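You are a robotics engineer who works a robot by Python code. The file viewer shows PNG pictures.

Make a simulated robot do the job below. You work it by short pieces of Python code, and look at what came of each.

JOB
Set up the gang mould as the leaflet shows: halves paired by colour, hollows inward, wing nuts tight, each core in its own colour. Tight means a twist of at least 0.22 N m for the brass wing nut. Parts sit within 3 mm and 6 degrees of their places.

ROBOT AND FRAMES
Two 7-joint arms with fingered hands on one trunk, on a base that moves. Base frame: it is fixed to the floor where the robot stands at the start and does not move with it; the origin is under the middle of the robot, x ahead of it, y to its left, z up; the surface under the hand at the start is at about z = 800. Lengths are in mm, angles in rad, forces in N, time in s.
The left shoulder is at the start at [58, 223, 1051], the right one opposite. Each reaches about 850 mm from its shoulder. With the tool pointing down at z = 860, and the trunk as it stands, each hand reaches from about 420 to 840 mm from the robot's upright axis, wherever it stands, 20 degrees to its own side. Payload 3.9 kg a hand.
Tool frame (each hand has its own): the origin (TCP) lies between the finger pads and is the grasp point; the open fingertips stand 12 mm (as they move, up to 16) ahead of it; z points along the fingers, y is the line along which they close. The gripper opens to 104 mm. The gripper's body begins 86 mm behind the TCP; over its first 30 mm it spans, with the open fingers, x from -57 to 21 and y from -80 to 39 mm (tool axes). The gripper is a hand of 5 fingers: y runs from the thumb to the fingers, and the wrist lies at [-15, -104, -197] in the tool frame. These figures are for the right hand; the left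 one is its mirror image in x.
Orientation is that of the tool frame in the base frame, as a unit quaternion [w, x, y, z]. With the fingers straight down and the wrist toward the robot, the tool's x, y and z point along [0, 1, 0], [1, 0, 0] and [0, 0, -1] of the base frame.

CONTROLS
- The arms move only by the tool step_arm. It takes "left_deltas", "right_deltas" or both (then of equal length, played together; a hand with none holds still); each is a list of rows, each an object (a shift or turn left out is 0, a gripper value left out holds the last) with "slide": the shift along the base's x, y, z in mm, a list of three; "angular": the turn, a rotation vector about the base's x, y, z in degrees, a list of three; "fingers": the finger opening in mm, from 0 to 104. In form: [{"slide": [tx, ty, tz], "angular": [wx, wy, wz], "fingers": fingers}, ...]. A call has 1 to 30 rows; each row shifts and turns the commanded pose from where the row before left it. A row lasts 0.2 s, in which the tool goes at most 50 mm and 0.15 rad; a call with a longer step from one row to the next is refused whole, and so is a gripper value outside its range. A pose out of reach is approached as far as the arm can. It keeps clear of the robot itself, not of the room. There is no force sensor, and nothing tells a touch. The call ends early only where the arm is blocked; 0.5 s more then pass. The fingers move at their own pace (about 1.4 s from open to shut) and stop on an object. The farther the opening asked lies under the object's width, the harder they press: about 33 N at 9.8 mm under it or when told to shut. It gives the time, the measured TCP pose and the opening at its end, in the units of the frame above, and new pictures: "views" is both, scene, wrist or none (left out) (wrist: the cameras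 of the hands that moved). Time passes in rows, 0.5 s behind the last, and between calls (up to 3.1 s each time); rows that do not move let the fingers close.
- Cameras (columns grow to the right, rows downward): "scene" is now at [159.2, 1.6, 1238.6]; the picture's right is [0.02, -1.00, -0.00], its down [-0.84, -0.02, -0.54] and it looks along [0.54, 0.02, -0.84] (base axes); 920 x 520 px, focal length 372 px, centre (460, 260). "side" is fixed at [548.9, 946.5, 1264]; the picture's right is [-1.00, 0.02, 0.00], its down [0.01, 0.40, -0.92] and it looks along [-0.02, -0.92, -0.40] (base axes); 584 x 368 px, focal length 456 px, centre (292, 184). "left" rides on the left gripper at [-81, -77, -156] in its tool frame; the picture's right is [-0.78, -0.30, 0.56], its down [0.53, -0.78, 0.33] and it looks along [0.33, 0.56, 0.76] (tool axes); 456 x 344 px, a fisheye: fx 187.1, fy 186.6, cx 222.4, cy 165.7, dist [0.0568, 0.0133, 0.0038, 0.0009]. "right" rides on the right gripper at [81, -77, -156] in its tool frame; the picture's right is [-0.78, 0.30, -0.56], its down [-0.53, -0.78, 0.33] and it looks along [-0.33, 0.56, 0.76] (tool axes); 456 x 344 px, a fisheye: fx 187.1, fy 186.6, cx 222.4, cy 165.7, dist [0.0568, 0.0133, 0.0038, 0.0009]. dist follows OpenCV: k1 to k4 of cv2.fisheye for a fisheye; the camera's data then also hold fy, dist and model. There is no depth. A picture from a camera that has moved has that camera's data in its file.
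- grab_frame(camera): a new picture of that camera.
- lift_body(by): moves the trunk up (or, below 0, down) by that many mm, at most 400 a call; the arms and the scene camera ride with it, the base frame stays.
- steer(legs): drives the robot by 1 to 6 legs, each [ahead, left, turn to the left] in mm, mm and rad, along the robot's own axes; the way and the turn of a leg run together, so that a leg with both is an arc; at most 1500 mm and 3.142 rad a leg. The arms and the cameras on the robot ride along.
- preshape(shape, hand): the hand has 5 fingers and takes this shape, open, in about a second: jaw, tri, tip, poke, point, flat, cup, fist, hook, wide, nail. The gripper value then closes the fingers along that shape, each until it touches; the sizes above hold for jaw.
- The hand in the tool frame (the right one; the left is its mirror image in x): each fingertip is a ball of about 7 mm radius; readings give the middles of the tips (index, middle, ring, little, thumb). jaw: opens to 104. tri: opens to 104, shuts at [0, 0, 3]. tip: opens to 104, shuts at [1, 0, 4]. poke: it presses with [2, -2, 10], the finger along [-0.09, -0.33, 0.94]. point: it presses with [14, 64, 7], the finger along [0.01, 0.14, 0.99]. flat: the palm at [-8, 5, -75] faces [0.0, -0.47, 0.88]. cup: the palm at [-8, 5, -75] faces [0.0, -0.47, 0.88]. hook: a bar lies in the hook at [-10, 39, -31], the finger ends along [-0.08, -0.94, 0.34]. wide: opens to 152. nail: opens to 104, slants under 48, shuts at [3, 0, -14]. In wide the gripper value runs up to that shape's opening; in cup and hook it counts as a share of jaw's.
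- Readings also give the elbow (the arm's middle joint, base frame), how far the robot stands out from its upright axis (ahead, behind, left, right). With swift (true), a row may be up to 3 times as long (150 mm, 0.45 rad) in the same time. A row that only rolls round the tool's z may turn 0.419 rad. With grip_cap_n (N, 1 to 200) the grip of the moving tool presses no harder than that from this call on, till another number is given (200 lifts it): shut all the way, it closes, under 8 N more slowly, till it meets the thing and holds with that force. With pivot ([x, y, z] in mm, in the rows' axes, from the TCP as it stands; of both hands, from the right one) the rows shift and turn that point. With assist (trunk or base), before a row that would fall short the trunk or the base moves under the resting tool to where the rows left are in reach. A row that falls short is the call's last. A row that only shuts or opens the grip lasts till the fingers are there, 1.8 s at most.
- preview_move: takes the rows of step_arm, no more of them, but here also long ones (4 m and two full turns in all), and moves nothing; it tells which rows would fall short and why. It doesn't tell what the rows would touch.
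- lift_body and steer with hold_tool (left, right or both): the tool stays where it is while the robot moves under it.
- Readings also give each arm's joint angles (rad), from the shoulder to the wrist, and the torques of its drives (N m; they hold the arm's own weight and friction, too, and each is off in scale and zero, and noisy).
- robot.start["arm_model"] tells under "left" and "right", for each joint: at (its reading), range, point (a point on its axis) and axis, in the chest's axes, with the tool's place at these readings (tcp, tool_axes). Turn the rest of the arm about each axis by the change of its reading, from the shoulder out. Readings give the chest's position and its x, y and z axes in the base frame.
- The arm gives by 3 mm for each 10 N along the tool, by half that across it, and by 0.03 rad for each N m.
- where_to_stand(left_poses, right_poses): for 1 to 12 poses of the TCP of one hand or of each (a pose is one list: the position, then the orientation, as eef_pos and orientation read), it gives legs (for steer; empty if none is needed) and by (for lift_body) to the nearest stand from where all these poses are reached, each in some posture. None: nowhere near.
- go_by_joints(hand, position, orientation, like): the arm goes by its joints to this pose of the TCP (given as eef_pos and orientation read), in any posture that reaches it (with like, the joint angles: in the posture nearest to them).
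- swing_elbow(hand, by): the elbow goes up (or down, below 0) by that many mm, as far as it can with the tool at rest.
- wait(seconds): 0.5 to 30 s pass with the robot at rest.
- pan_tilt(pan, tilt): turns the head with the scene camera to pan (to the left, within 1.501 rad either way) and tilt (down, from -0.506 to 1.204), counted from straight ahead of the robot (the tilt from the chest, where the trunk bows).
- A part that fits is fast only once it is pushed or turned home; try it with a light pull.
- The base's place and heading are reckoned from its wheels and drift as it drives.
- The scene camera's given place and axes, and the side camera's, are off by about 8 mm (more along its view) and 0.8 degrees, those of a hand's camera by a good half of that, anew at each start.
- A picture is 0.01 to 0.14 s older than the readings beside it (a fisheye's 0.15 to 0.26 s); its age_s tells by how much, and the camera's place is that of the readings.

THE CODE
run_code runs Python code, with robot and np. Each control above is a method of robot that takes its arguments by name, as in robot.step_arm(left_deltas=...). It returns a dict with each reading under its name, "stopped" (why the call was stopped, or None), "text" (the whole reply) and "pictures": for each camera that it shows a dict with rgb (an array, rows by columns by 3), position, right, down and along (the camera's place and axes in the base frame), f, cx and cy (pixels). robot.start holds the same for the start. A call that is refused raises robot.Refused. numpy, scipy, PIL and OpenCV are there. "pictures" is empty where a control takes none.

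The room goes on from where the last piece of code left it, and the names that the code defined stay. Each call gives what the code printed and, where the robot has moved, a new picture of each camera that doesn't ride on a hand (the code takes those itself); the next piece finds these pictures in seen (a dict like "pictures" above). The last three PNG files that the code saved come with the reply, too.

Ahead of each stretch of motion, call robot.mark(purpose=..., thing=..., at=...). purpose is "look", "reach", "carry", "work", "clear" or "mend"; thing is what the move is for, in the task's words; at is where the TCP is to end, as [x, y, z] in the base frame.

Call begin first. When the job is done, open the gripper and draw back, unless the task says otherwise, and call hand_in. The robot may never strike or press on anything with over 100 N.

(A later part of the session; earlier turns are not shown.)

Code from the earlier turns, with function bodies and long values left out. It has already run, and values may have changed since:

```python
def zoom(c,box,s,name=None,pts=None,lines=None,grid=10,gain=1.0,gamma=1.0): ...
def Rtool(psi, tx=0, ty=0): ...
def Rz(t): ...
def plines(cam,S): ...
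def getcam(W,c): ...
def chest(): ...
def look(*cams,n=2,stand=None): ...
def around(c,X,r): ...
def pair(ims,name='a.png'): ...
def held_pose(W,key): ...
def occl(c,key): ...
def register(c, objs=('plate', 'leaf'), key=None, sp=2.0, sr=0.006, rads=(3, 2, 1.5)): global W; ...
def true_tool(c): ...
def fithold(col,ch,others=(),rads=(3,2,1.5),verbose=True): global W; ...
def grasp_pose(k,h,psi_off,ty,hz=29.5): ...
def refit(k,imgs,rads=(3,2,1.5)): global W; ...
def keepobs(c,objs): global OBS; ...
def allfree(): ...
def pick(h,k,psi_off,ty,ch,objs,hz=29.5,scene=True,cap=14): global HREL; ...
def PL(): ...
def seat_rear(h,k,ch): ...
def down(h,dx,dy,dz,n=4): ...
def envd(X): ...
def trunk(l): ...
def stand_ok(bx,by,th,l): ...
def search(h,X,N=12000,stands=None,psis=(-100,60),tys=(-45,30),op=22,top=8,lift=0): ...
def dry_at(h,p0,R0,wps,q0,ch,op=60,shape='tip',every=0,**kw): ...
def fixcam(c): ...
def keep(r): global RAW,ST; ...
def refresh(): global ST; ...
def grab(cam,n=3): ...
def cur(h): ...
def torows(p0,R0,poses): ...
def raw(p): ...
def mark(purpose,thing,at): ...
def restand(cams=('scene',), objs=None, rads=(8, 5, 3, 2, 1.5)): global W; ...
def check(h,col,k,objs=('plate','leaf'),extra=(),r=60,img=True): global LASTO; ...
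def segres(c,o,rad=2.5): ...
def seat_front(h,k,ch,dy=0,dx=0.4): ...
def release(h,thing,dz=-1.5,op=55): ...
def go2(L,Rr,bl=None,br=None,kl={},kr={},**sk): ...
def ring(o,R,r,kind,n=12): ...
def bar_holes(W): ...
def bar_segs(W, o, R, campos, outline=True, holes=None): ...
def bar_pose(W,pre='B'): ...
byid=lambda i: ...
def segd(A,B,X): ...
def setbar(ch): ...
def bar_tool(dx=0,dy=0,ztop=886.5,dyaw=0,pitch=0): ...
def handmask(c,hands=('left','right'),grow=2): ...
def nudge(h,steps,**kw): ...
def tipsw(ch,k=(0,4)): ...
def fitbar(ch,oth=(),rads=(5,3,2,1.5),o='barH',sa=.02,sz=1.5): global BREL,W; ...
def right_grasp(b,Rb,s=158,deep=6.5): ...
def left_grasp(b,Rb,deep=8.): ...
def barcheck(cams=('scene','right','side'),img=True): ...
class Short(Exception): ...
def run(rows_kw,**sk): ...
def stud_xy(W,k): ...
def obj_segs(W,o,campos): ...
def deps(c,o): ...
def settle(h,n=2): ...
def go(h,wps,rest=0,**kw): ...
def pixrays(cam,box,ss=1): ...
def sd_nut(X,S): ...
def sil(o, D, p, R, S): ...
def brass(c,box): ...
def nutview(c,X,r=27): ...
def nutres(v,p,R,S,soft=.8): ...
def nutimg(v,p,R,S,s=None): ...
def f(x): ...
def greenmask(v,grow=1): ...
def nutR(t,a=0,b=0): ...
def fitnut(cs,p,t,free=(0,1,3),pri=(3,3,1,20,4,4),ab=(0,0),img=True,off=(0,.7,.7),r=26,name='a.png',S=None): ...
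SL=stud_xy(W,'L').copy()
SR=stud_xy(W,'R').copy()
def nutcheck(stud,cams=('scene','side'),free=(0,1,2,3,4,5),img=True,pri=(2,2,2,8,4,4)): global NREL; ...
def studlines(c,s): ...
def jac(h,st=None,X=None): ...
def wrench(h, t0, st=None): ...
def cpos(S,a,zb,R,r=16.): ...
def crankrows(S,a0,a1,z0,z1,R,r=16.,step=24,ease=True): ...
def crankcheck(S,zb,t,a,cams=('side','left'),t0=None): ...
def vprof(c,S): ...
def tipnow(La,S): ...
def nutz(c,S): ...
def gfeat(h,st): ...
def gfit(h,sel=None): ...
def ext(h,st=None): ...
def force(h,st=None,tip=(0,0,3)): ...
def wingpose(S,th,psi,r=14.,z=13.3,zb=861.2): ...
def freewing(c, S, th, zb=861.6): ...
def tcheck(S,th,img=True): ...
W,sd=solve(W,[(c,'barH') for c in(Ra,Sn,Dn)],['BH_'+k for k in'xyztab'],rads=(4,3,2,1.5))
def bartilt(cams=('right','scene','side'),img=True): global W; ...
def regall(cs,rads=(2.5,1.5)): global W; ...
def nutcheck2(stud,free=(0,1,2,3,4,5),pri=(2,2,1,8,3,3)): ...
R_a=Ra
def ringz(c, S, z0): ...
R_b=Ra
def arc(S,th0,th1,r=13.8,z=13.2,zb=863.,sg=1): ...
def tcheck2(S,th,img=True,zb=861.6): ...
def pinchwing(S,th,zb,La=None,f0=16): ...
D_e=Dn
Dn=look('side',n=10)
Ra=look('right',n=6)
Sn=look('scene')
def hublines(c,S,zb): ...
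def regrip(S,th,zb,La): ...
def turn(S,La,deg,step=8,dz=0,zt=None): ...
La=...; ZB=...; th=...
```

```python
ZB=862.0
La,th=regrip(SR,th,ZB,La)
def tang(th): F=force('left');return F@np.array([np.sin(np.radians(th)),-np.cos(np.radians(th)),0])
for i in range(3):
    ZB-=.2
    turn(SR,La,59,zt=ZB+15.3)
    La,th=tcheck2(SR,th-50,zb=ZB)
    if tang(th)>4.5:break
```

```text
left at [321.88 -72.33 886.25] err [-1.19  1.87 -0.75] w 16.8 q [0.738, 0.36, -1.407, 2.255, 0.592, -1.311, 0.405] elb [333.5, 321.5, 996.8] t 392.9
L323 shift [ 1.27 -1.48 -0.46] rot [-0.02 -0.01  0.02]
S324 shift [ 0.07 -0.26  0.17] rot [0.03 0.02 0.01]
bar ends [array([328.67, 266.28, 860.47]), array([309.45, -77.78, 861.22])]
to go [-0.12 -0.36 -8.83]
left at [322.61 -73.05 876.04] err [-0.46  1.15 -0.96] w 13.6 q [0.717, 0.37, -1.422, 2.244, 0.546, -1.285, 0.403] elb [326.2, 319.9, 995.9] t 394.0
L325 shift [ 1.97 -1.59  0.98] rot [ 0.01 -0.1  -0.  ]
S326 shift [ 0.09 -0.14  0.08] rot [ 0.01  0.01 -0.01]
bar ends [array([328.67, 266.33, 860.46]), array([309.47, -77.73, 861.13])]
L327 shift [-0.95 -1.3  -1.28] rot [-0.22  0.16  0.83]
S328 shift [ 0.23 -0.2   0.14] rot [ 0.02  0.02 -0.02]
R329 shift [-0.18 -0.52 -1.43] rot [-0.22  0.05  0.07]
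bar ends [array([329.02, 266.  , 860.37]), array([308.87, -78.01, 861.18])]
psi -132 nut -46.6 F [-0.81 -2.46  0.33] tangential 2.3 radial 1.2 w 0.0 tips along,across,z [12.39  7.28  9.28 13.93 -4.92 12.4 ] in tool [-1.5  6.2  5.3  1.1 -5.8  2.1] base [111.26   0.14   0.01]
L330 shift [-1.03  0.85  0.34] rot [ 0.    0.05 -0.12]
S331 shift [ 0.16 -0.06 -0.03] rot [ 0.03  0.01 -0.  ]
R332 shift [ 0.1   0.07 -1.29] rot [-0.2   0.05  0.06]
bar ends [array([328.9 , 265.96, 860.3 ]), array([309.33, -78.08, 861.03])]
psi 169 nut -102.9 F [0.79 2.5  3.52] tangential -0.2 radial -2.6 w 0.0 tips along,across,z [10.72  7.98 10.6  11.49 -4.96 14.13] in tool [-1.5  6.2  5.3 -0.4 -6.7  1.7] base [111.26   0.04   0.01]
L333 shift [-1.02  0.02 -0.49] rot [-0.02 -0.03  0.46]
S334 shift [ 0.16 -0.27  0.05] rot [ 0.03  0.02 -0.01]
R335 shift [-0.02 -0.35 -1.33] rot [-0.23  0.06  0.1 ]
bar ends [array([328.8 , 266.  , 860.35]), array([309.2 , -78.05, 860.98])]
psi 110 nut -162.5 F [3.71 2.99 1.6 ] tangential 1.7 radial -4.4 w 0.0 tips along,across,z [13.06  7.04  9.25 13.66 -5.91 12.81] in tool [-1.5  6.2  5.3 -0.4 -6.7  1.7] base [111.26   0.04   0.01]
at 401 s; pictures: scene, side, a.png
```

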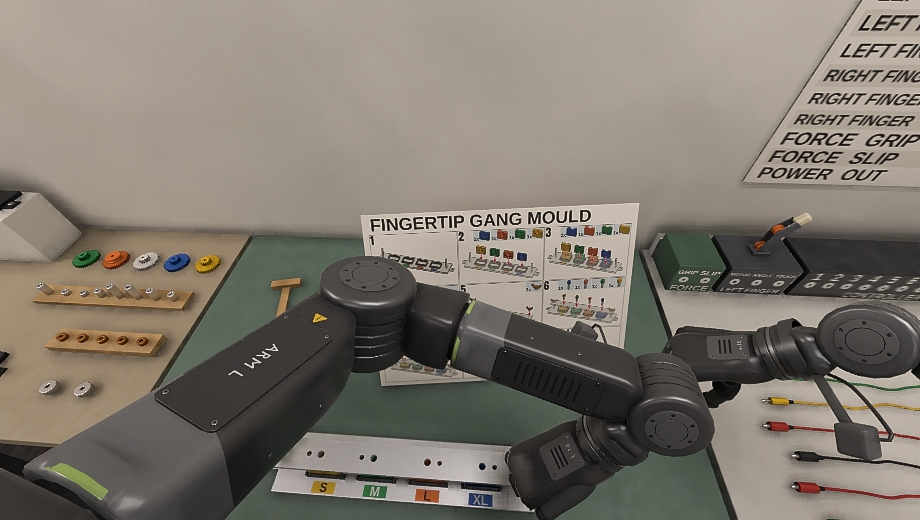

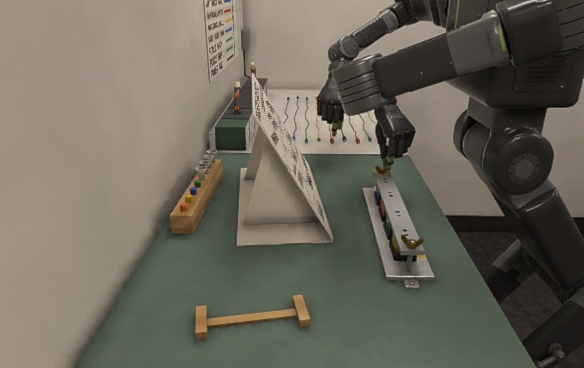

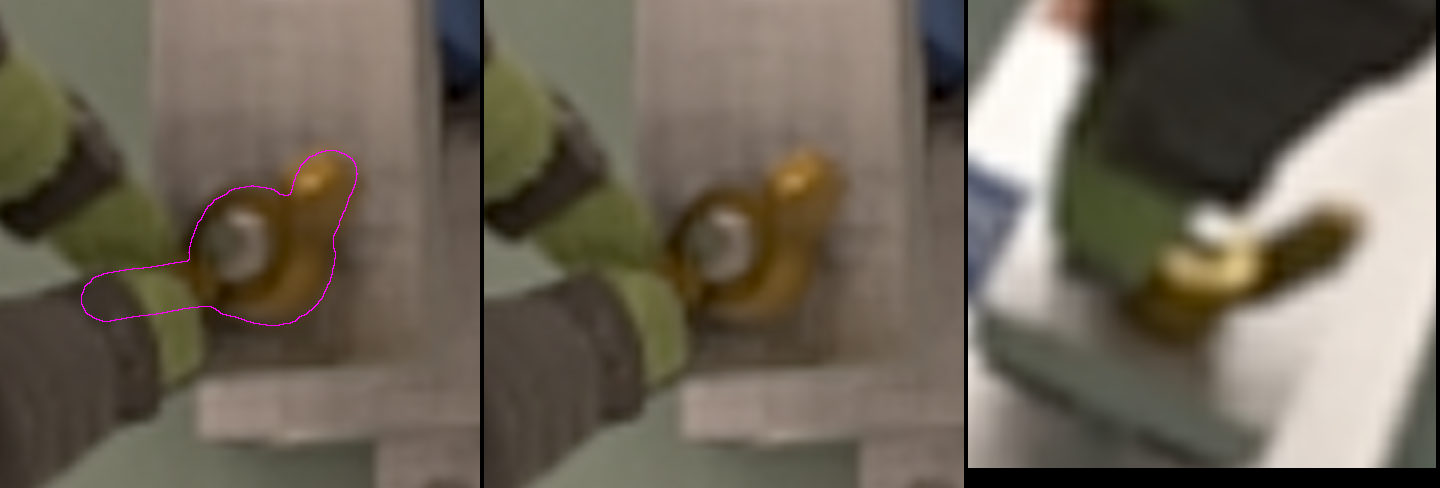

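```python
ZB=861.4
La,th=regrip(SR,th,ZB,La)
for i in range(4):
    ZB-=.15
    turn(SR,La,44,zt=ZB+15.3)
    La,th=tcheck2(SR,th-38,zb=ZB)
    if tang(th)>4.5:break
```

```text
left at [322.82 -72.71 888.34] err [-0.18  1.25  1.94] w 13.0 q [0.759, 0.365, -1.424, 2.258, 0.585, -1.299, 0.438] elb [333.3, 323.3, 1004.4] t 408.3
L336 shift [ 1.78 -1.07 -0.81] rot [-0.04 -0.    0.1 ]
S337 shift [-0.   -0.2   0.09] rot [ 0.02  0.01 -0.  ]
bar ends [array([328.86, 266.13, 860.38]), array([309.38, -77.92, 860.88])]
to go [ -1.68  -0.22 -11.17]
left at [323.17 -72.61 877.07] err [0.17 1.36 0.67] w 11.3 q [0.737, 0.37, -1.443, 2.246, 0.541, -1.281, 0.438] elb [328.8, 320.9, 1002.7] t 409.3
L338 shift [ 2.36 -1.69  1.58] rot [ 0.01 -0.06  0.03]
S339 shift [ 0.19 -0.13  0.04] rot [ 0.02  0.02 -0.01]
bar ends [array([328.77, 266.21, 860.35]), array([309.45, -77.85, 860.68])]
L340 shift [-1.28 -1.45  0.61] rot [-0.17  0.1   0.12]
S341 shift [0.26 0.05 0.17] rot [ 0.01  0.03 -0.01]
R342 shift [-0.03 -1.12 -0.42] rot [-0.09 -0.01 -0.06]
bar ends [array([328.84, 266.12, 860.26]), array([309.27, -77.93, 860.53])]
psi -116 nut -25.6 F [-1.6  -5.41 -1.07] tangential 5.6 radial 0.9 w 0.0 tips along,across,z [11.31  5.56 10.86 10.86 -7.05 12.54] in tool [-1.   6.   4.2 -1.6 -6.6  2.5] base [111.36   0.14   0.01]
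at 412 s; pictures: scene, side, a.png
```

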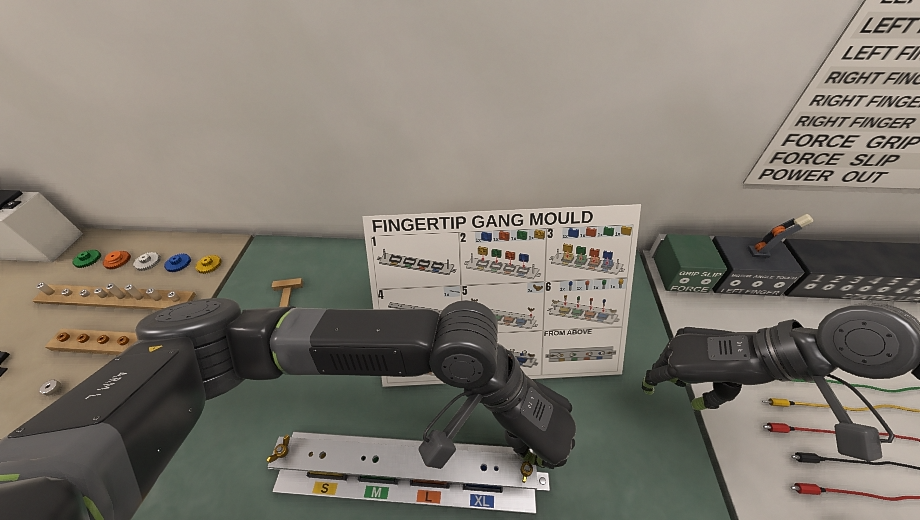

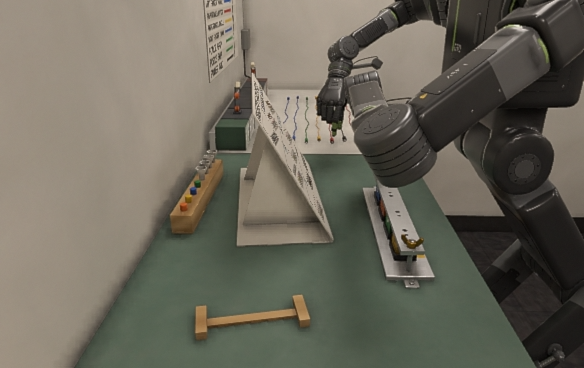

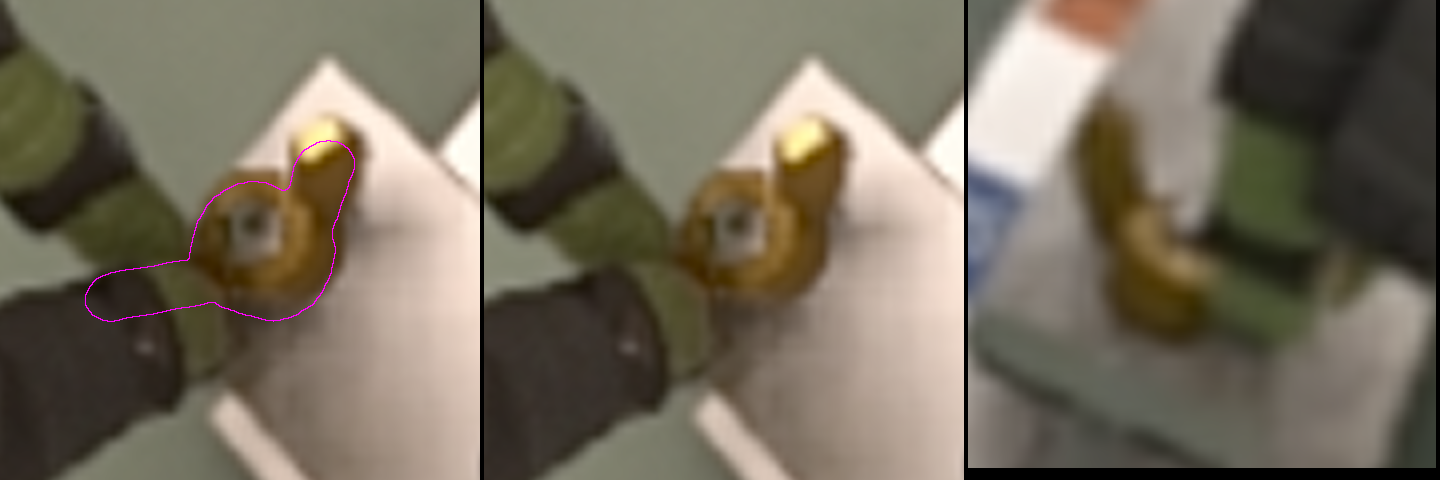

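```python
def wrench2(h,st=None):
    st=st or ST;Jv,Jw=jac(h,st);sg=np.array([.35,.35,.2,.25,.08,.06,.05]);A=np.c_[Jv,Jw]/sg[:,None];pr=np.diag([1/50]*3+[1/.1,1/.1,1/.1])
    return np.linalg.lstsq(np.vstack([A,pr]),np.r_[ext(h,st)/sg,np.zeros(6)],rcond=None)[0]
for i in range(2):
    turn(SR,La,20,step=7)
    La,th=tcheck2(SR,th-10,zb=861.);print(wrench2('left'),ext('left'))
    if tang(th)>13:break
```

```text
L343 shift [ 0.33 -1.57  0.28] rot [-0.07 -0.01  0.25]
S344 shift [ 0.1  -0.12  0.04] rot [ 0.01  0.01 -0.01]
R345 shift [ 0.03 -1.18 -0.53] rot [-0.08 -0.06 -0.02]
bar ends [array([329.05, 265.99, 860.16]), array([309.13, -78.04, 860.58])]
psi -136 nut -29.9 F [-4.38 -6.47 -1.36] tangential 7.8 radial -0.6 w 0.0 tips along,across,z [13.61  5.16 10.97 14.29 -5.98 12.03] in tool [-0.7  4.3  4.4 -3.1 -6.6  3.3] base [111.36   0.14   0.01]
[-4.57 -6.43 -1.25 -0.03 -0.04 -0.01] [-1.86 -3.15 -0.2   1.61  0.67  1.24 -0.01]
L346 shift [-0.5  -1.49  0.31] rot [0.   0.05 0.23]
S347 shift [ 0.04 -0.12  0.05] rot [ 0.01  0.   -0.01]
R348 shift [-0.71 -0.12  0.17] rot [-0.09 -0.05  0.1 ]
bar ends [array([329.21, 266.02, 860.1 ]), array([309.18, -77.99, 860.45])]
psi -156 nut -42.3 F [-6.36 -7.52 -2.77] tangential 9.8 radial 0.4 w 0.0 tips along,across,z [11.07  5.95 10.66 13.39 -5.49 11.66] in tool [-1.9  4.9  4.2 -4.4 -6.5  3.2] base [111.36   0.14   0.01]
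[-6.75 -7.74 -2.53  0.02 -0.11 -0.06] [-2.36 -4.53 -0.51  2.03  0.87  1.51 -0.13]
at 414 s; pictures: scene, side, a.png
```

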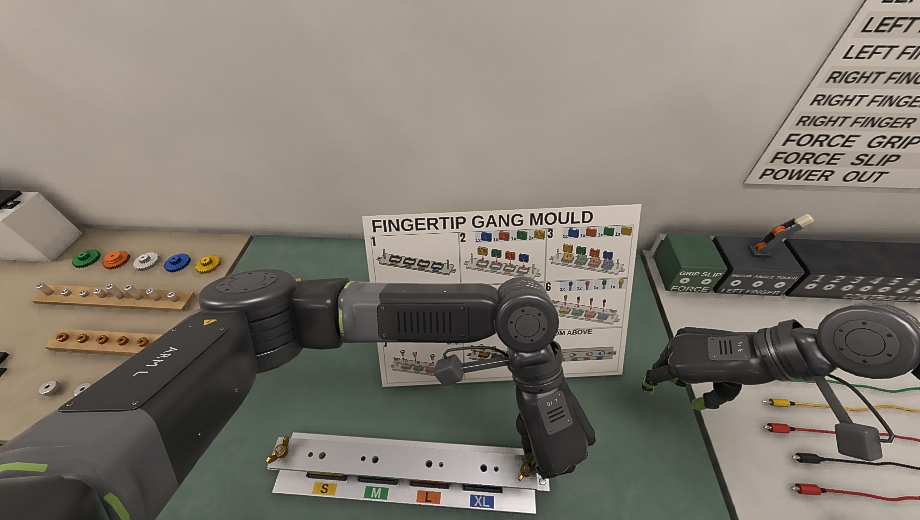

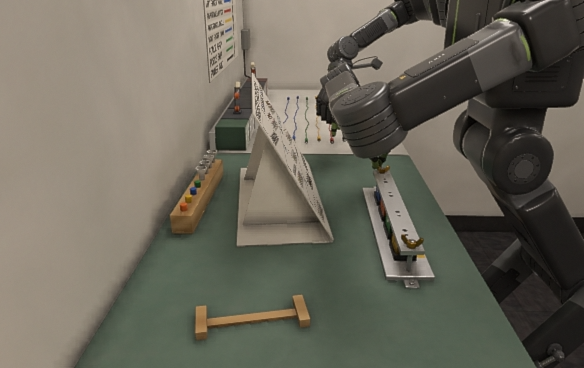

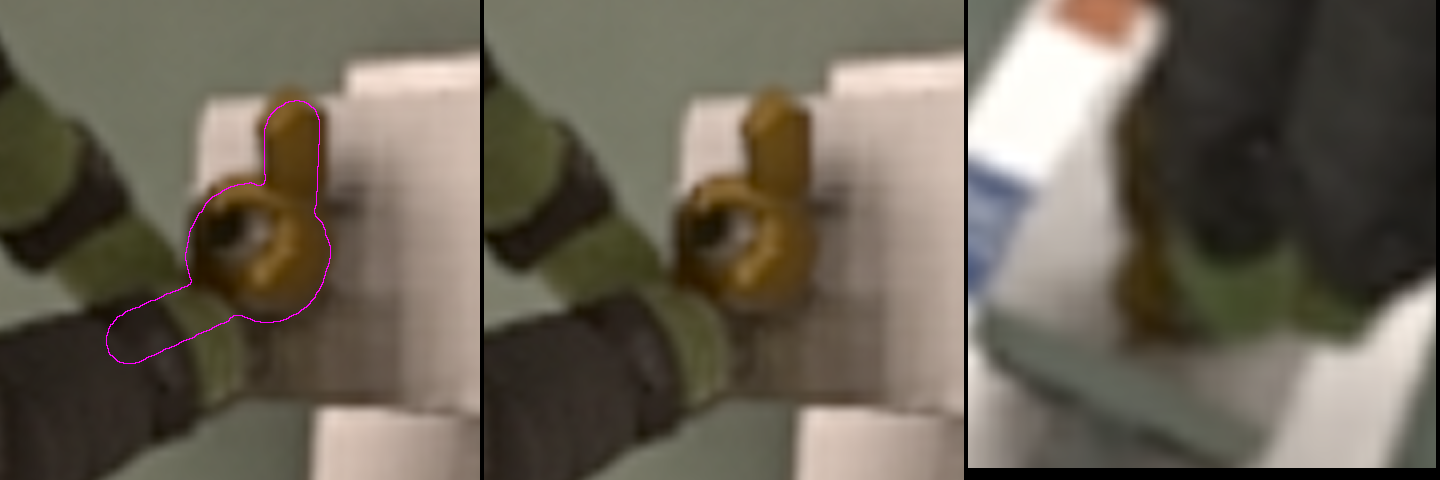

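```python
def push(S,La,th,d,rot=0):
    u=np.array([np.cos(np.radians(th)),np.sin(np.radians(th)),0]);n=np.array([u[1],-u[0],0]);F=force('left')
    a=d/13/2;s=d*(n*np.cos(a)-u*np.sin(a))+u*np.clip(-(F@u)*.1,-.5,.5)+[0,0,np.clip(-F[2]*.1,-.4,.4)]
    p,R=true_tool(La);mark('work','wing nut',p+s)
    run({'left_deltas':[{'slide':[float(k) for k in s/2],'angular':[0,0,-rot/2]}]*2+[{'slide':[0,0,0.]}]})
for i in range(3):
    push(SR,La,th,3.)
    La,th=tcheck2(SR,th-8,zb=861.);print(wrench2('left'),true_tool(La)[0])
    if tang(th)>20:break
```

```text
L349 shift [-0.5  -2.04 -1.3 ] rot [-0.11  0.02  0.13]
S350 shift [ 0.06 -0.09  0.02] rot [ 0.01  0.01 -0.  ]
R351 shift [-0.39 -0.18 -0.14] rot [-0.08 -0.01  0.06]
bar ends [array([329.2 , 265.98, 860.07]), array([309.05, -78.03, 860.59])]
psi -156 nut -40.1 F [-8.64 -8.89 -2.7 ] tangential 12.4 radial -0.9 w 0.0 tips along,across,z [11.05  5.66 13.6  14.94 -5.68 12.33] in tool [-2.9  4.1  2.2 -4.4 -7.8  3.5] base [111.36   0.14   0.01]
[-9.17 -9.11 -2.42  0.04 -0.15 -0.  ] [319.56 -90.55 876.81]
L352 shift [ 1.05 -1.65  0.34] rot [-0.09  0.03  0.11]
S353 shift [ 0.04 -0.11  0.12] rot [ 0.01  0.01 -0.  ]
R354 shift [ 0.01 -0.51 -1.1 ] rot [-0.18  0.08 -0.01]
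bar ends [array([329.22, 266.01, 860.08]), array([308.98, -77.99, 860.66])]
psi -156 nut -46.0 F [ -8.87 -11.5   -3.51] tangential 14.4 radial 2.1 w 0.0 tips along,across,z [11.66  6.37 12.54 15.53 -5.95 11.61] in tool [-2.3  3.6  3.3 -2.9 -9.3  4.3] base [111.36   0.14   0.01]
[ -9.32 -11.5   -3.28  -0.02  -0.12   0.02] [317.55 -91.58 876.86]
L355 shift [ 1.14 -0.9  -0.09] rot [-0.08 -0.17 -0.01]
S356 shift [ 0.28 -0.14  0.02] rot [ 0.02  0.02 -0.  ]
R357 shift [ 0.05 -0.52 -1.15] rot [-0.18  0.09 -0.03]
bar ends [array([329.15, 265.97, 860.05]), array([309.11, -78.04, 860.75])]
psi -156 nut -50.1 F [ -9.28 -12.43  -4.11] tangential 15.1 radial 3.6 w 0.0 tips along,across,z [13.08  5.6  12.86 16.53 -6.12 11.57] in tool [ -1.6   1.4   2.8  -1.5 -10.8   4.2] base [111.36   0.14   0.01]
[ -9.73 -12.72  -3.85   0.02  -0.12  -0.08] [315.83 -92.63 876.68]
at 417 s; pictures: scene, side, a.png
```

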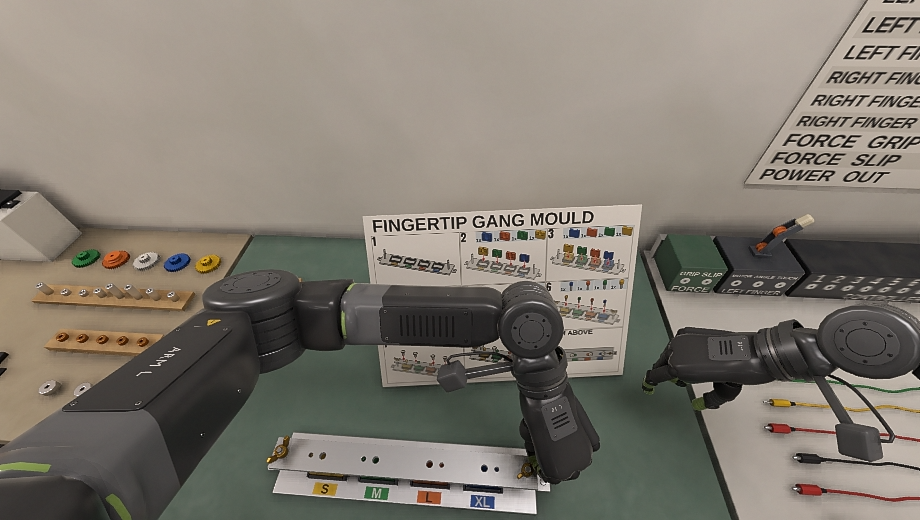

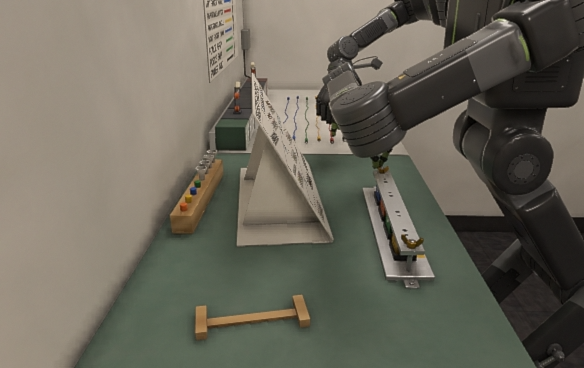

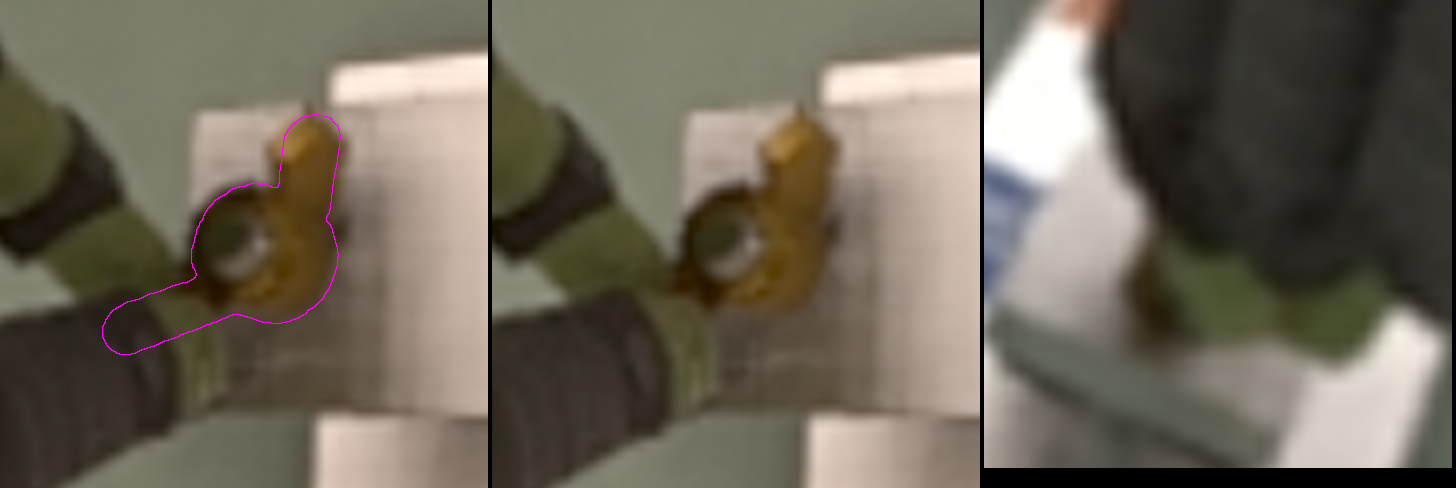

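```python
def twist(S,La):
    w=wrench2('left');d=(true_tool(La)[0]-S)/1000;F=force('left');tw=(tipsw(La,(4,))[0]-S)/1000
    a=-(d[0]*w[1]-d[1]*w[0]+w[5]);b=-(tw[0]*F[1]-tw[1]*F[0]);print('twist by wrench %.3f, by force at thumb %.3f'%(a,b),w);return (a+b)/2
def push(S,La,th,d,inw=0,rot=0,**kw):
    u=np.array([np.cos(np.radians(th)),np.sin(np.radians(th)),0]);n=np.array([u[1],-u[0],0]);F=force('left')
    s=d*n-u*inw+[0,0,np.clip(-F[2]*.1,-.4,.4)]
    p,R=true_tool(La);mark('work','wing nut',p+s)
    run({'left_deltas':[{'slide':[float(k) for k in s/2],'angular':[0,0,-rot/2]}]*2+[{'slide':[0,0,0.]}]},**kw)
twist(SR,La)
for i in range(2):
    push(SR,La,th,3.,inw=2.2,grip_cap_n=200)
    La,th=tcheck2(SR,th-5,zb=861.)
    if twist(SR,La)>.32:break
```

```text
twist by wrench 0.293, by force at thumb 0.271 [ -9.73 -12.72  -3.85   0.02  -0.12  -0.08]
L358 shift [-1.   -0.89 -0.52] rot [-0.02  0.05  0.15]
S359 shift [ 0.09 -0.12 -0.  ] rot [ 0.01  0.01 -0.01]
R360 shift [ 0.11 -0.4  -1.11] rot [-0.2   0.09 -0.01]
bar ends [array([329.04, 265.99, 860.03]), array([309.22, -78.04, 860.72])]
psi -156 nut -54.7 F [-12.48 -10.75  -3.35] tangential 16.4 radial 1.6 w 0.0 tips along,across,z [13.34  5.86 13.88 15.55 -5.75 12.4 ] in tool [ -2.1  -0.2   2.2  -2.2 -12.    3.8] base [111.36   0.04   0.01]
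twist by wrench 0.289, by force at thumb 0.264 [-13.05 -11.11  -3.05   0.06  -0.15  -0.04]
L361 shift [-0.45 -1.39  0.23] rot [-0.09 -0.    0.18]
S362 shift [ 0.24 -0.13  0.06] rot [0.01 0.02 0.  ]
R363 shift [-0.77  0.3   0.04] rot [-0.15  0.04  0.07]
bar ends [array([329.12, 265.98, 860.01]), array([309.17, -78.04, 860.68])]
psi -156 nut -55.1 F [-15.63  -9.5   -3.  ] tangential 18.3 radial -1.1 w 0.0 tips along,across,z [11.81  5.72 14.35 14.03 -5.7  11.19] in tool [ -3.4  -0.6   2.   -3.4 -12.2   5.3] base [111.36   0.04   0.01]
twist by wrench 0.213, by force at thumb 0.250 [-16.66  -9.73  -2.53   0.08  -0.28   0.09]
at 418 s; pictures: scene, side, a.png
```

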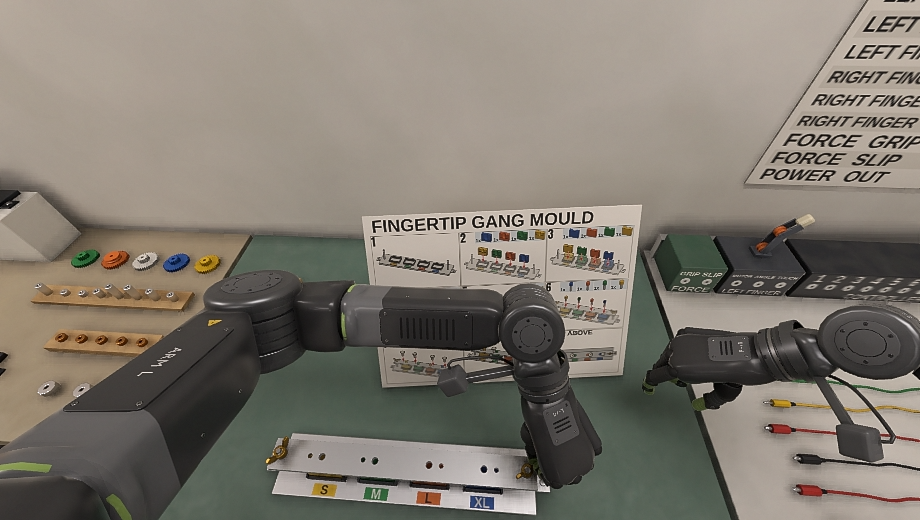

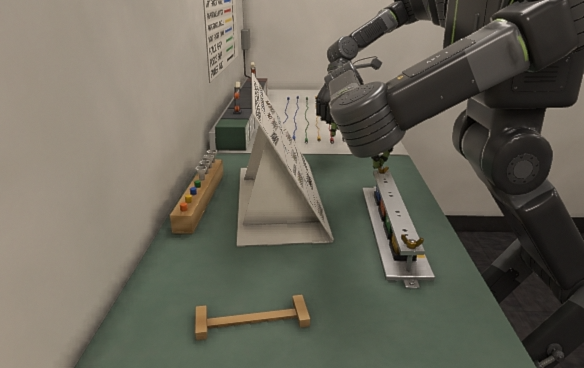

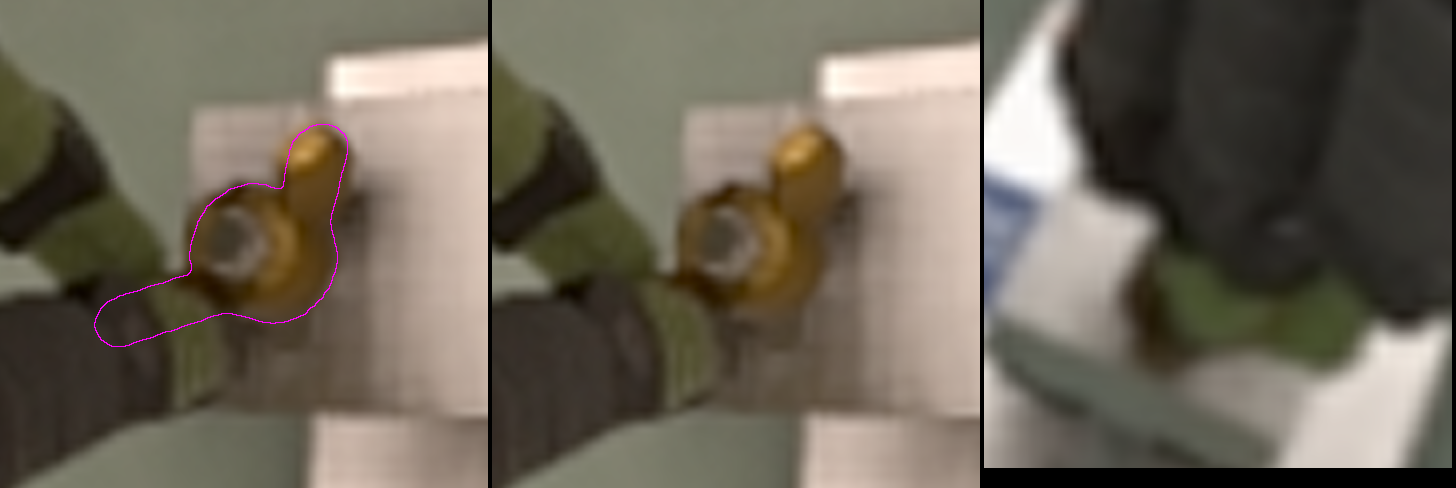

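```python
for i in range(3):
    push(SR,La,th,3.5,inw=.4)
    La,th=tcheck2(SR,th-5,zb=861.)
    if twist(SR,La)>.32 or tang(th)>23:break
```

```text
L364 shift [ 0.91 -1.14  0.23] rot [-0.08 -0.03  0.05]
S365 shift [-0.01 -0.15 -0.02] rot [ 0.02  0.   -0.01]
R366 shift [-0.46  0.09 -0.14] rot [-0.14  0.06  0.05]
bar ends [array([329.06, 265.96, 860.02]), array([309.1 , -78.06, 860.73])]
psi -156 nut -57.0 F [-17.84 -10.53  -2.74] tangential 20.7 radial -0.9 w 0.0 tips along,across,z [12.31  5.2  15.64 14.44 -6.28 11.75] in tool [ -3.2  -3.4   0.9  -2.9 -15.    5. ] base [111.36   0.14   0.01]
twist by wrench 0.199, by force at thumb 0.293 [-19.05 -10.96  -2.21   0.14  -0.34   0.14]
L367 shift [ 1.26 -2.08 -0.26] rot [-0.14 -0.14  0.1 ]
S368 shift [ 0.1  -0.01 -0.11] rot [ 0.01  0.   -0.01]
R369 shift [ 0.49 -0.08 -0.7 ] rot [-0.08  0.08 -0.08]
bar ends [array([329.02, 265.96, 860.  ]), array([309.09, -78.06, 860.83])]
psi -156 nut -59.8 F [-19.8  -11.3   -4.93] tangential 22.8 radial -0.2 w 0.0 tips along,across,z [13.75  6.44 16.56 14.54 -6.25 12.02] in tool [ -2.3  -4.7   0.3  -2.9 -17.3   5.1] base [111.36   0.14   0.01]
twist by wrench 0.198, by force at thumb 0.330 [-20.82 -11.29  -4.51   0.04  -0.26   0.18]
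L370 shift [-0.12 -0.58  0.14] rot [-0.01 -0.01  0.13]
S371 shift [ 0.01  0.05 -0.06] rot [ 0.01  0.01 -0.01]
R372 shift [ 0.52  0.19 -0.7 ] rot [-0.09  0.05 -0.06]
bar ends [array([329.13, 265.95, 859.96]), array([309.03, -78.06, 860.76])]
psi -156 nut -61.6 F [-19.21 -12.64  -6.17] tangential 22.9 radial 2.0 w 0.0 tips along,across,z [11.38  2.24 22.28 14.69 -4.9  12.92] in tool [ -4.7 -12.4  -3.1  -2.  -19.6   6.4] base [111.36   0.14   0.01]
twist by wrench 0.219, by force at thumb 0.346 [-19.98 -12.74  -5.85   0.04  -0.19   0.11]
at 421 s; pictures: scene, side, a.png
```

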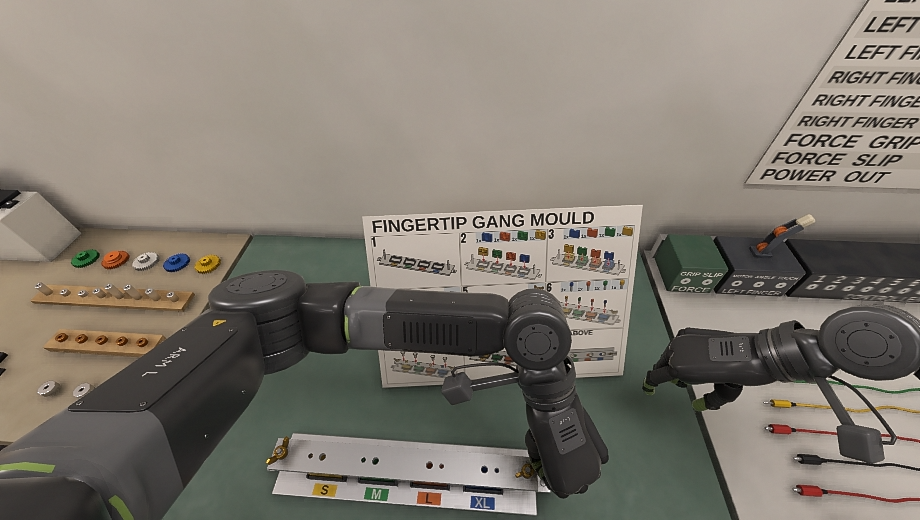

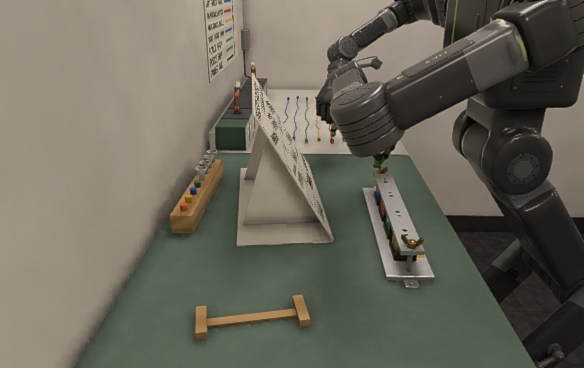

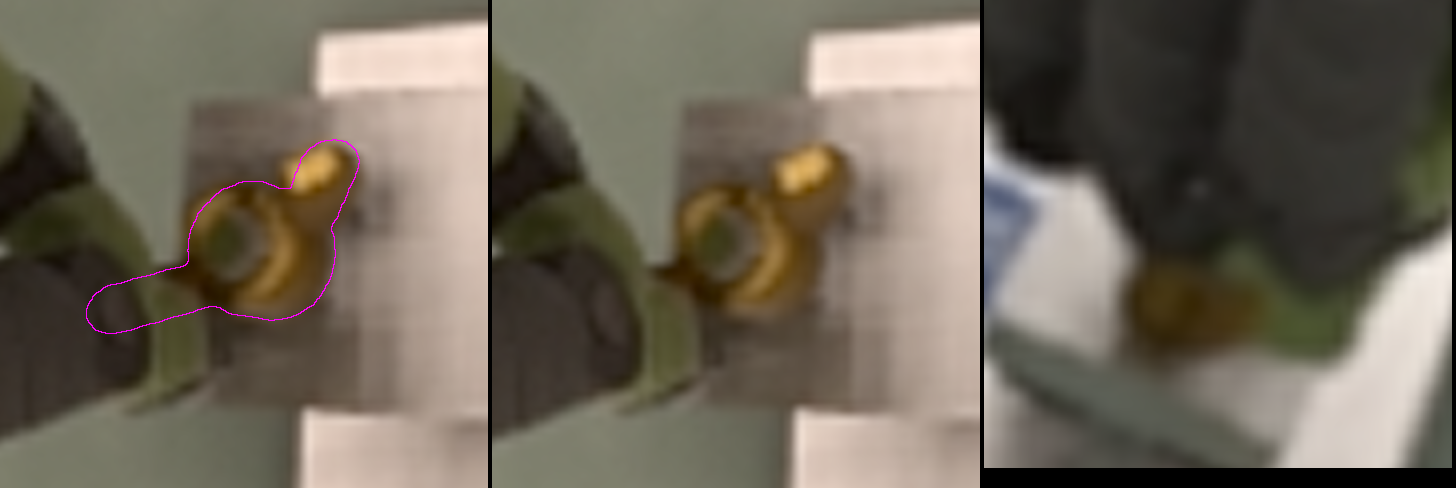

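```python
TH2=th;p,R=true_tool(La)
nn=np.array([np.sin(np.radians(th)),-np.cos(np.radians(th)),0])
mark('clear','wing nut',p-nn*14+[0,0,28])
run({'left_deltas':[{'slide':list(-nn*5),'fingers':14},{'slide':list(-nn*6),'fingers':26},{'slide':list(-nn*4+[0,0,3]),'fingers':26}]})
Sn=look('scene');regall([Sn]);y=fitnut([Sn,look('side')],SL*[1,1,0]+[0,0,860.6],-28,free=(3,),off=(.3,.3));th=y[3]
ZB=860.6;G,Rg=wingpose(SL,th,th-90,r=13.8,z=13.0,zb=ZB);p,R=cur('left')
wp=[(p+[0,4,32],R,26),(G+[0,-30,32],Rtool(th-94),18),(G+[0,0,20],Rg,18),(G+[0,0,10],Rg,16)]
o=dry_at('left',p,R,wp,ST['left_joint angles'],chest(),op=20);assert max(k[1] for k in o)<1
mark('reach','wing nut',G)
go('left',wp,f0=26,v=38,blend=25,vend=3,rest=1)
La=pinchwing(SL,th,ZB)
La,th=tcheck2(SL,th,zb=ZB)
Ra,Sn=look('right','scene');regall([Ra,Sn]);y=fitnut([Sn,Ra],SR*[1,1,0]+[0,0,860.8],TH2,free=(3,),off=(.3,.3),name='b.png');TH2=y[3]
```

```text
S373 shift [ 0.12 -0.12 -0.07] rot [ 0.01  0.01 -0.01]
bar ends [array([329.17, 265.95, 859.94]), array([308.99, -78.06, 860.77])]
nut [328.88 265.94 860.6 ] turn,tilts [-26.74   0.     0.  ] sd [0.9] cost 230
sim: rows 14 max err 0.0 end q [ 0.93  1.36 -1.39  2.12  1.89 -1.12 -1.5 ] elbow [ 190.  538. 1184.] {}
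   margins [1.85 0.51 1.02 0.3  0.96 0.66 1.5 ] self 76 min elbow bend 1.78
left at [341.63 261.75 886.49] err [0.43 2.01 0.89] w 17.6 q [0.887, 1.367, -1.339, 2.131, 1.887, -1.124, -1.491] elb [188.1, 543.7, 1180.3] t 425.9
L375 shift [ 0.01 -0.58 -0.25] rot [ 0.04 -0.02  0.11]
S376 shift [ 0.04 -0.3   0.09] rot [0.02 0.   0.01]
bar ends [array([329.04, 265.93, 860.02]), array([309.27, -78.1 , 860.85])]
to go [ -0.67  -1.62 -10.58]
left at [340.13 257.92 874.81] err [-1.08 -1.82 -0.79] w 11.3 q [0.869, 1.344, -1.351, 2.115, 1.869, -1.108, -1.491] elb [192.8, 540.2, 1174.8] t 427.5
L377 shift [ 0.13 -1.27 -0.54] rot [ 0.08 -0.02 -0.02]
S378 shift [ 0.11 -0.28  0.05] rot [0.02 0.   0.01]
bar ends [array([329.03, 265.92, 860.12]), array([309.26, -78.11, 860.94])]
L379 shift [ 0.12 -1.31 -0.54] rot [ 0.09 -0.02 -0.02]
S380 shift [ 0.12 -0.28  0.06] rot [0.02 0.   0.01]
R381 shift [-0.26 -1.08  0.84] rot [-0.14  0.08  0.07]
bar ends [array([329.01, 265.92, 860.21]), array([309.28, -78.11, 860.94])]
psi -117 nut -30.9 F [-1.12 -0.42  2.91] tangential 0.9 radial -0.7 w 2.8 tips along,across,z [12.76  4.6  10.23 13.13 -7.67 12.19] in tool [-1.9  4.3  3.4 -0.6 -7.9  1.4] base [111.36   0.14   0.01]
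R382 shift [-0.3  -1.08  0.79] rot [-0.14  0.07  0.07]
S383 shift [ 0.11 -0.25  0.06] rot [0.02 0.   0.01]
bar ends [array([329.04, 265.95, 860.22]), array([309.24, -78.08, 860.85])]
nut [309.83 -78.11 860.8 ] turn,tilts [-63.62   0.     0.  ] sd [0.94] cost 177
at 429 s; pictures: scene, side, a.png, b.png
```

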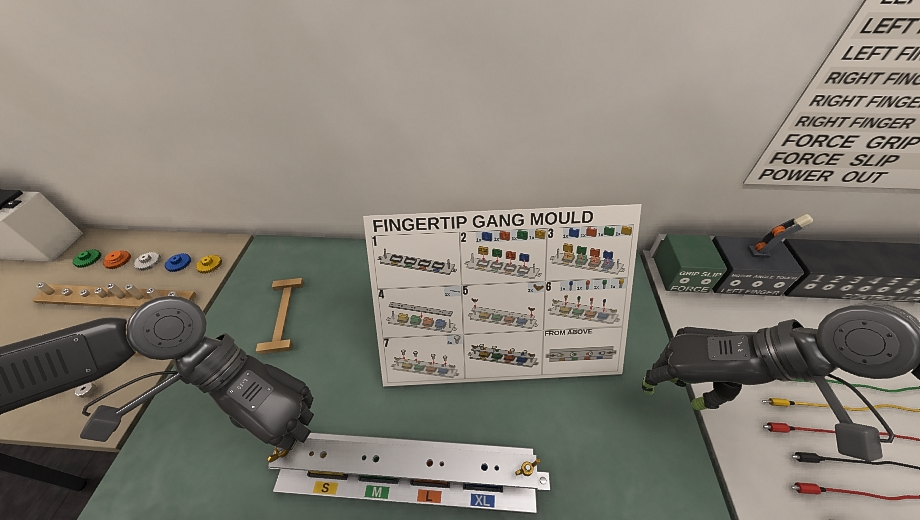

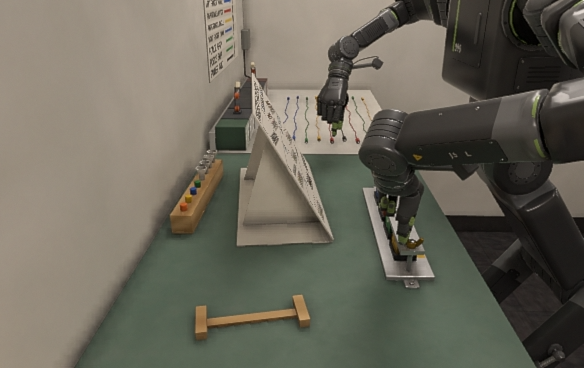

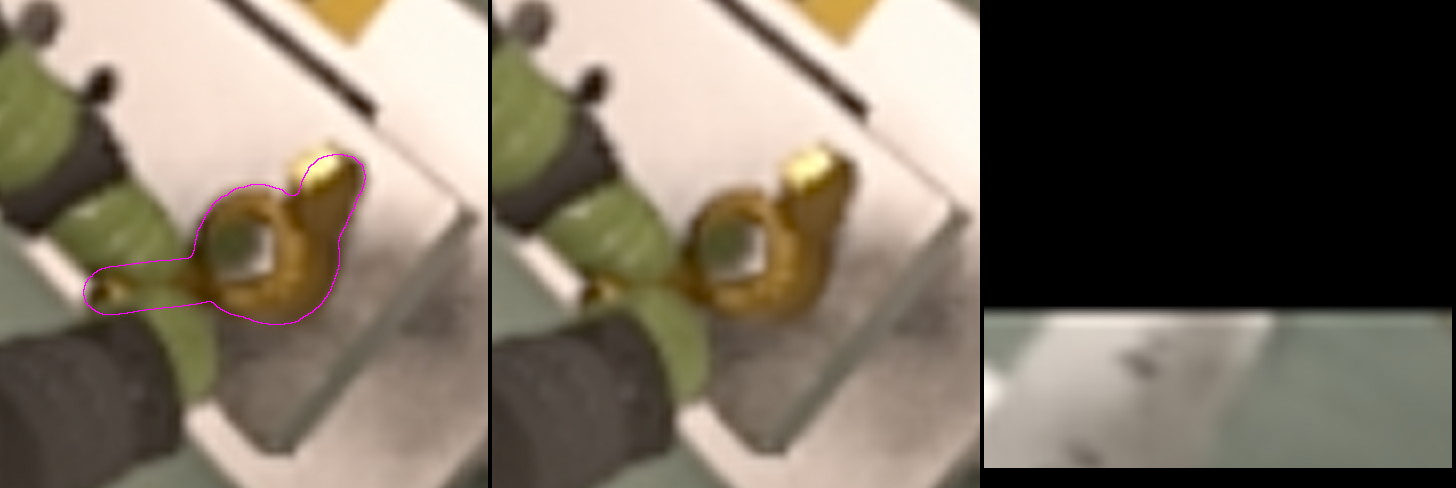

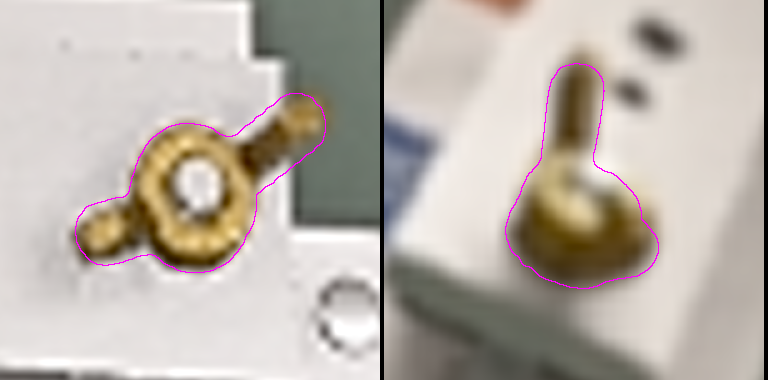

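```python
def tcheck3(S,th,zb=860.6):
    La,Sn=look('left','scene');regall([La,Sn])
    t,v,S2=freewing(La,S,th,zb);p,R=true_tool(La);F=force('left');tw=tipsw(La,(0,4))-S*[1,1,0]
    u=np.array([np.cos(np.radians(t)),np.sin(np.radians(t)),0]);n=np.array([u[1],-u[0],0]);tt=np.array([(k@u,k@n,k[2]-zb) for k in tw])
    print('psi %.0f'%np.degrees(np.arctan2(R[1,1],R[0,1])),'nut %.1f'%t,'F',F,'tangential %.1f radial %.1f'%(F@n,F@u),'tips along,across,z',tt.ravel(),'in tool',np.array(ST['left_fingertips'])[[0,4]].ravel())
    Dn=look('side');pair([nutimg(v,S*[1,1,0]+[0,0,zb],nutR(t),S2,s=8),zoom(La,v['box'],8,grid=0,gamma=.7),zoom(Dn,around(Dn,S,16),15,grid=0,gamma=.8)])
    return La,t,tt
tt=np.array([[12.8,0,0],[13.1,0,0]])
for i in range(4):
    push(SL,La,th,6.,inw=np.clip(tt[1,0]-14.2+.7,-1,2),rot=8)
    La,th,tt=tcheck3(SL,th-12);twist(SL,La)
    if tang(th)>16:break
```

```text
L384 shift [ 0.13 -0.73  0.88] rot [-0.15  0.08  0.69]
S385 shift [ 0.05 -0.26  0.14] rot [0.02 0.01 0.  ]
bar ends [array([329.05, 265.97, 860.19]), array([309.17, -78.06, 860.78])]
psi -124 nut -26.8 F [-4.19 -6.87  0.78] tangential 8.0 radial -0.6 tips along,across,z [12.74  5.17 10.7  14.76 -6.47 11.51] in tool [-2.7  3.2  3.4 -2.2 -8.6  2.6]
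twist by wrench 0.165, by force at thumb 0.114 [-4.66 -7.17  1.06  0.07 -0.12 -0.03]
L387 shift [ 0.61 -0.04 -0.31] rot [0.05 0.07 0.22]
S388 shift [ 0.1  -0.31  0.13] rot [0.03 0.01 0.01]
bar ends [array([328.62, 266.01, 860.17]), array([309.27, -78.05, 860.78])]
psi -132 nut -34.7 F [-6.58 -9.24 -0.26] tangential 11.3 radial -0.1 tips along,across,z [13.83  4.65 12.48 15.15 -7.59 11.54] in tool [ -1.3   1.2   2.1  -1.6 -11.1   3.1]
twist by wrench 0.297, by force at thumb 0.171 [ -6.77 -10.16  -0.02   0.2   -0.07  -0.11]
L390 shift [ 0.46 -0.24  0.45] rot [-0.04  0.04  0.19]
S391 shift [-0.05 -0.25  0.08] rot [ 0.02 -0.    0.01]
bar ends [array([328.82, 266.02, 860.17]), array([309.22, -78.03, 860.73])]
psi -140 nut -44.4 F [ -8.9  -10.69  -1.68] tangential 13.9 radial 1.1 tips along,across,z [13.5   4.6  12.48 14.81 -7.34 10.77] in tool [ -2.   -0.2   1.8  -1.9 -12.2   3.6]
twist by wrench 0.272, by force at thumb 0.214 [ -9.3  -11.75  -1.39   0.26  -0.11  -0.05]
L393 shift [ 0.48 -0.29  0.14] rot [-0.01 -0.02  0.07]
S394 shift [ 0.08 -0.2   0.02] rot [ 0.02  0.   -0.01]
bar ends [array([328.84, 266.02, 860.17]), array([309.25, -78.02, 860.7 ])]
psi -149 nut -50.7 F [-12.06 -11.61  -2.15] tangential 16.7 radial 1.4 tips along,across,z [14.17  4.6  14.4  13.6  -7.52 11.56] in tool [ -2.3  -2.8   0.3  -4.5 -14.7   3.3]
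twist by wrench 0.409, by force at thumb 0.237 [-12.6  -12.65  -1.82   0.22  -0.15  -0.14]
at 432 s; pictures: scene, side, a.png
```

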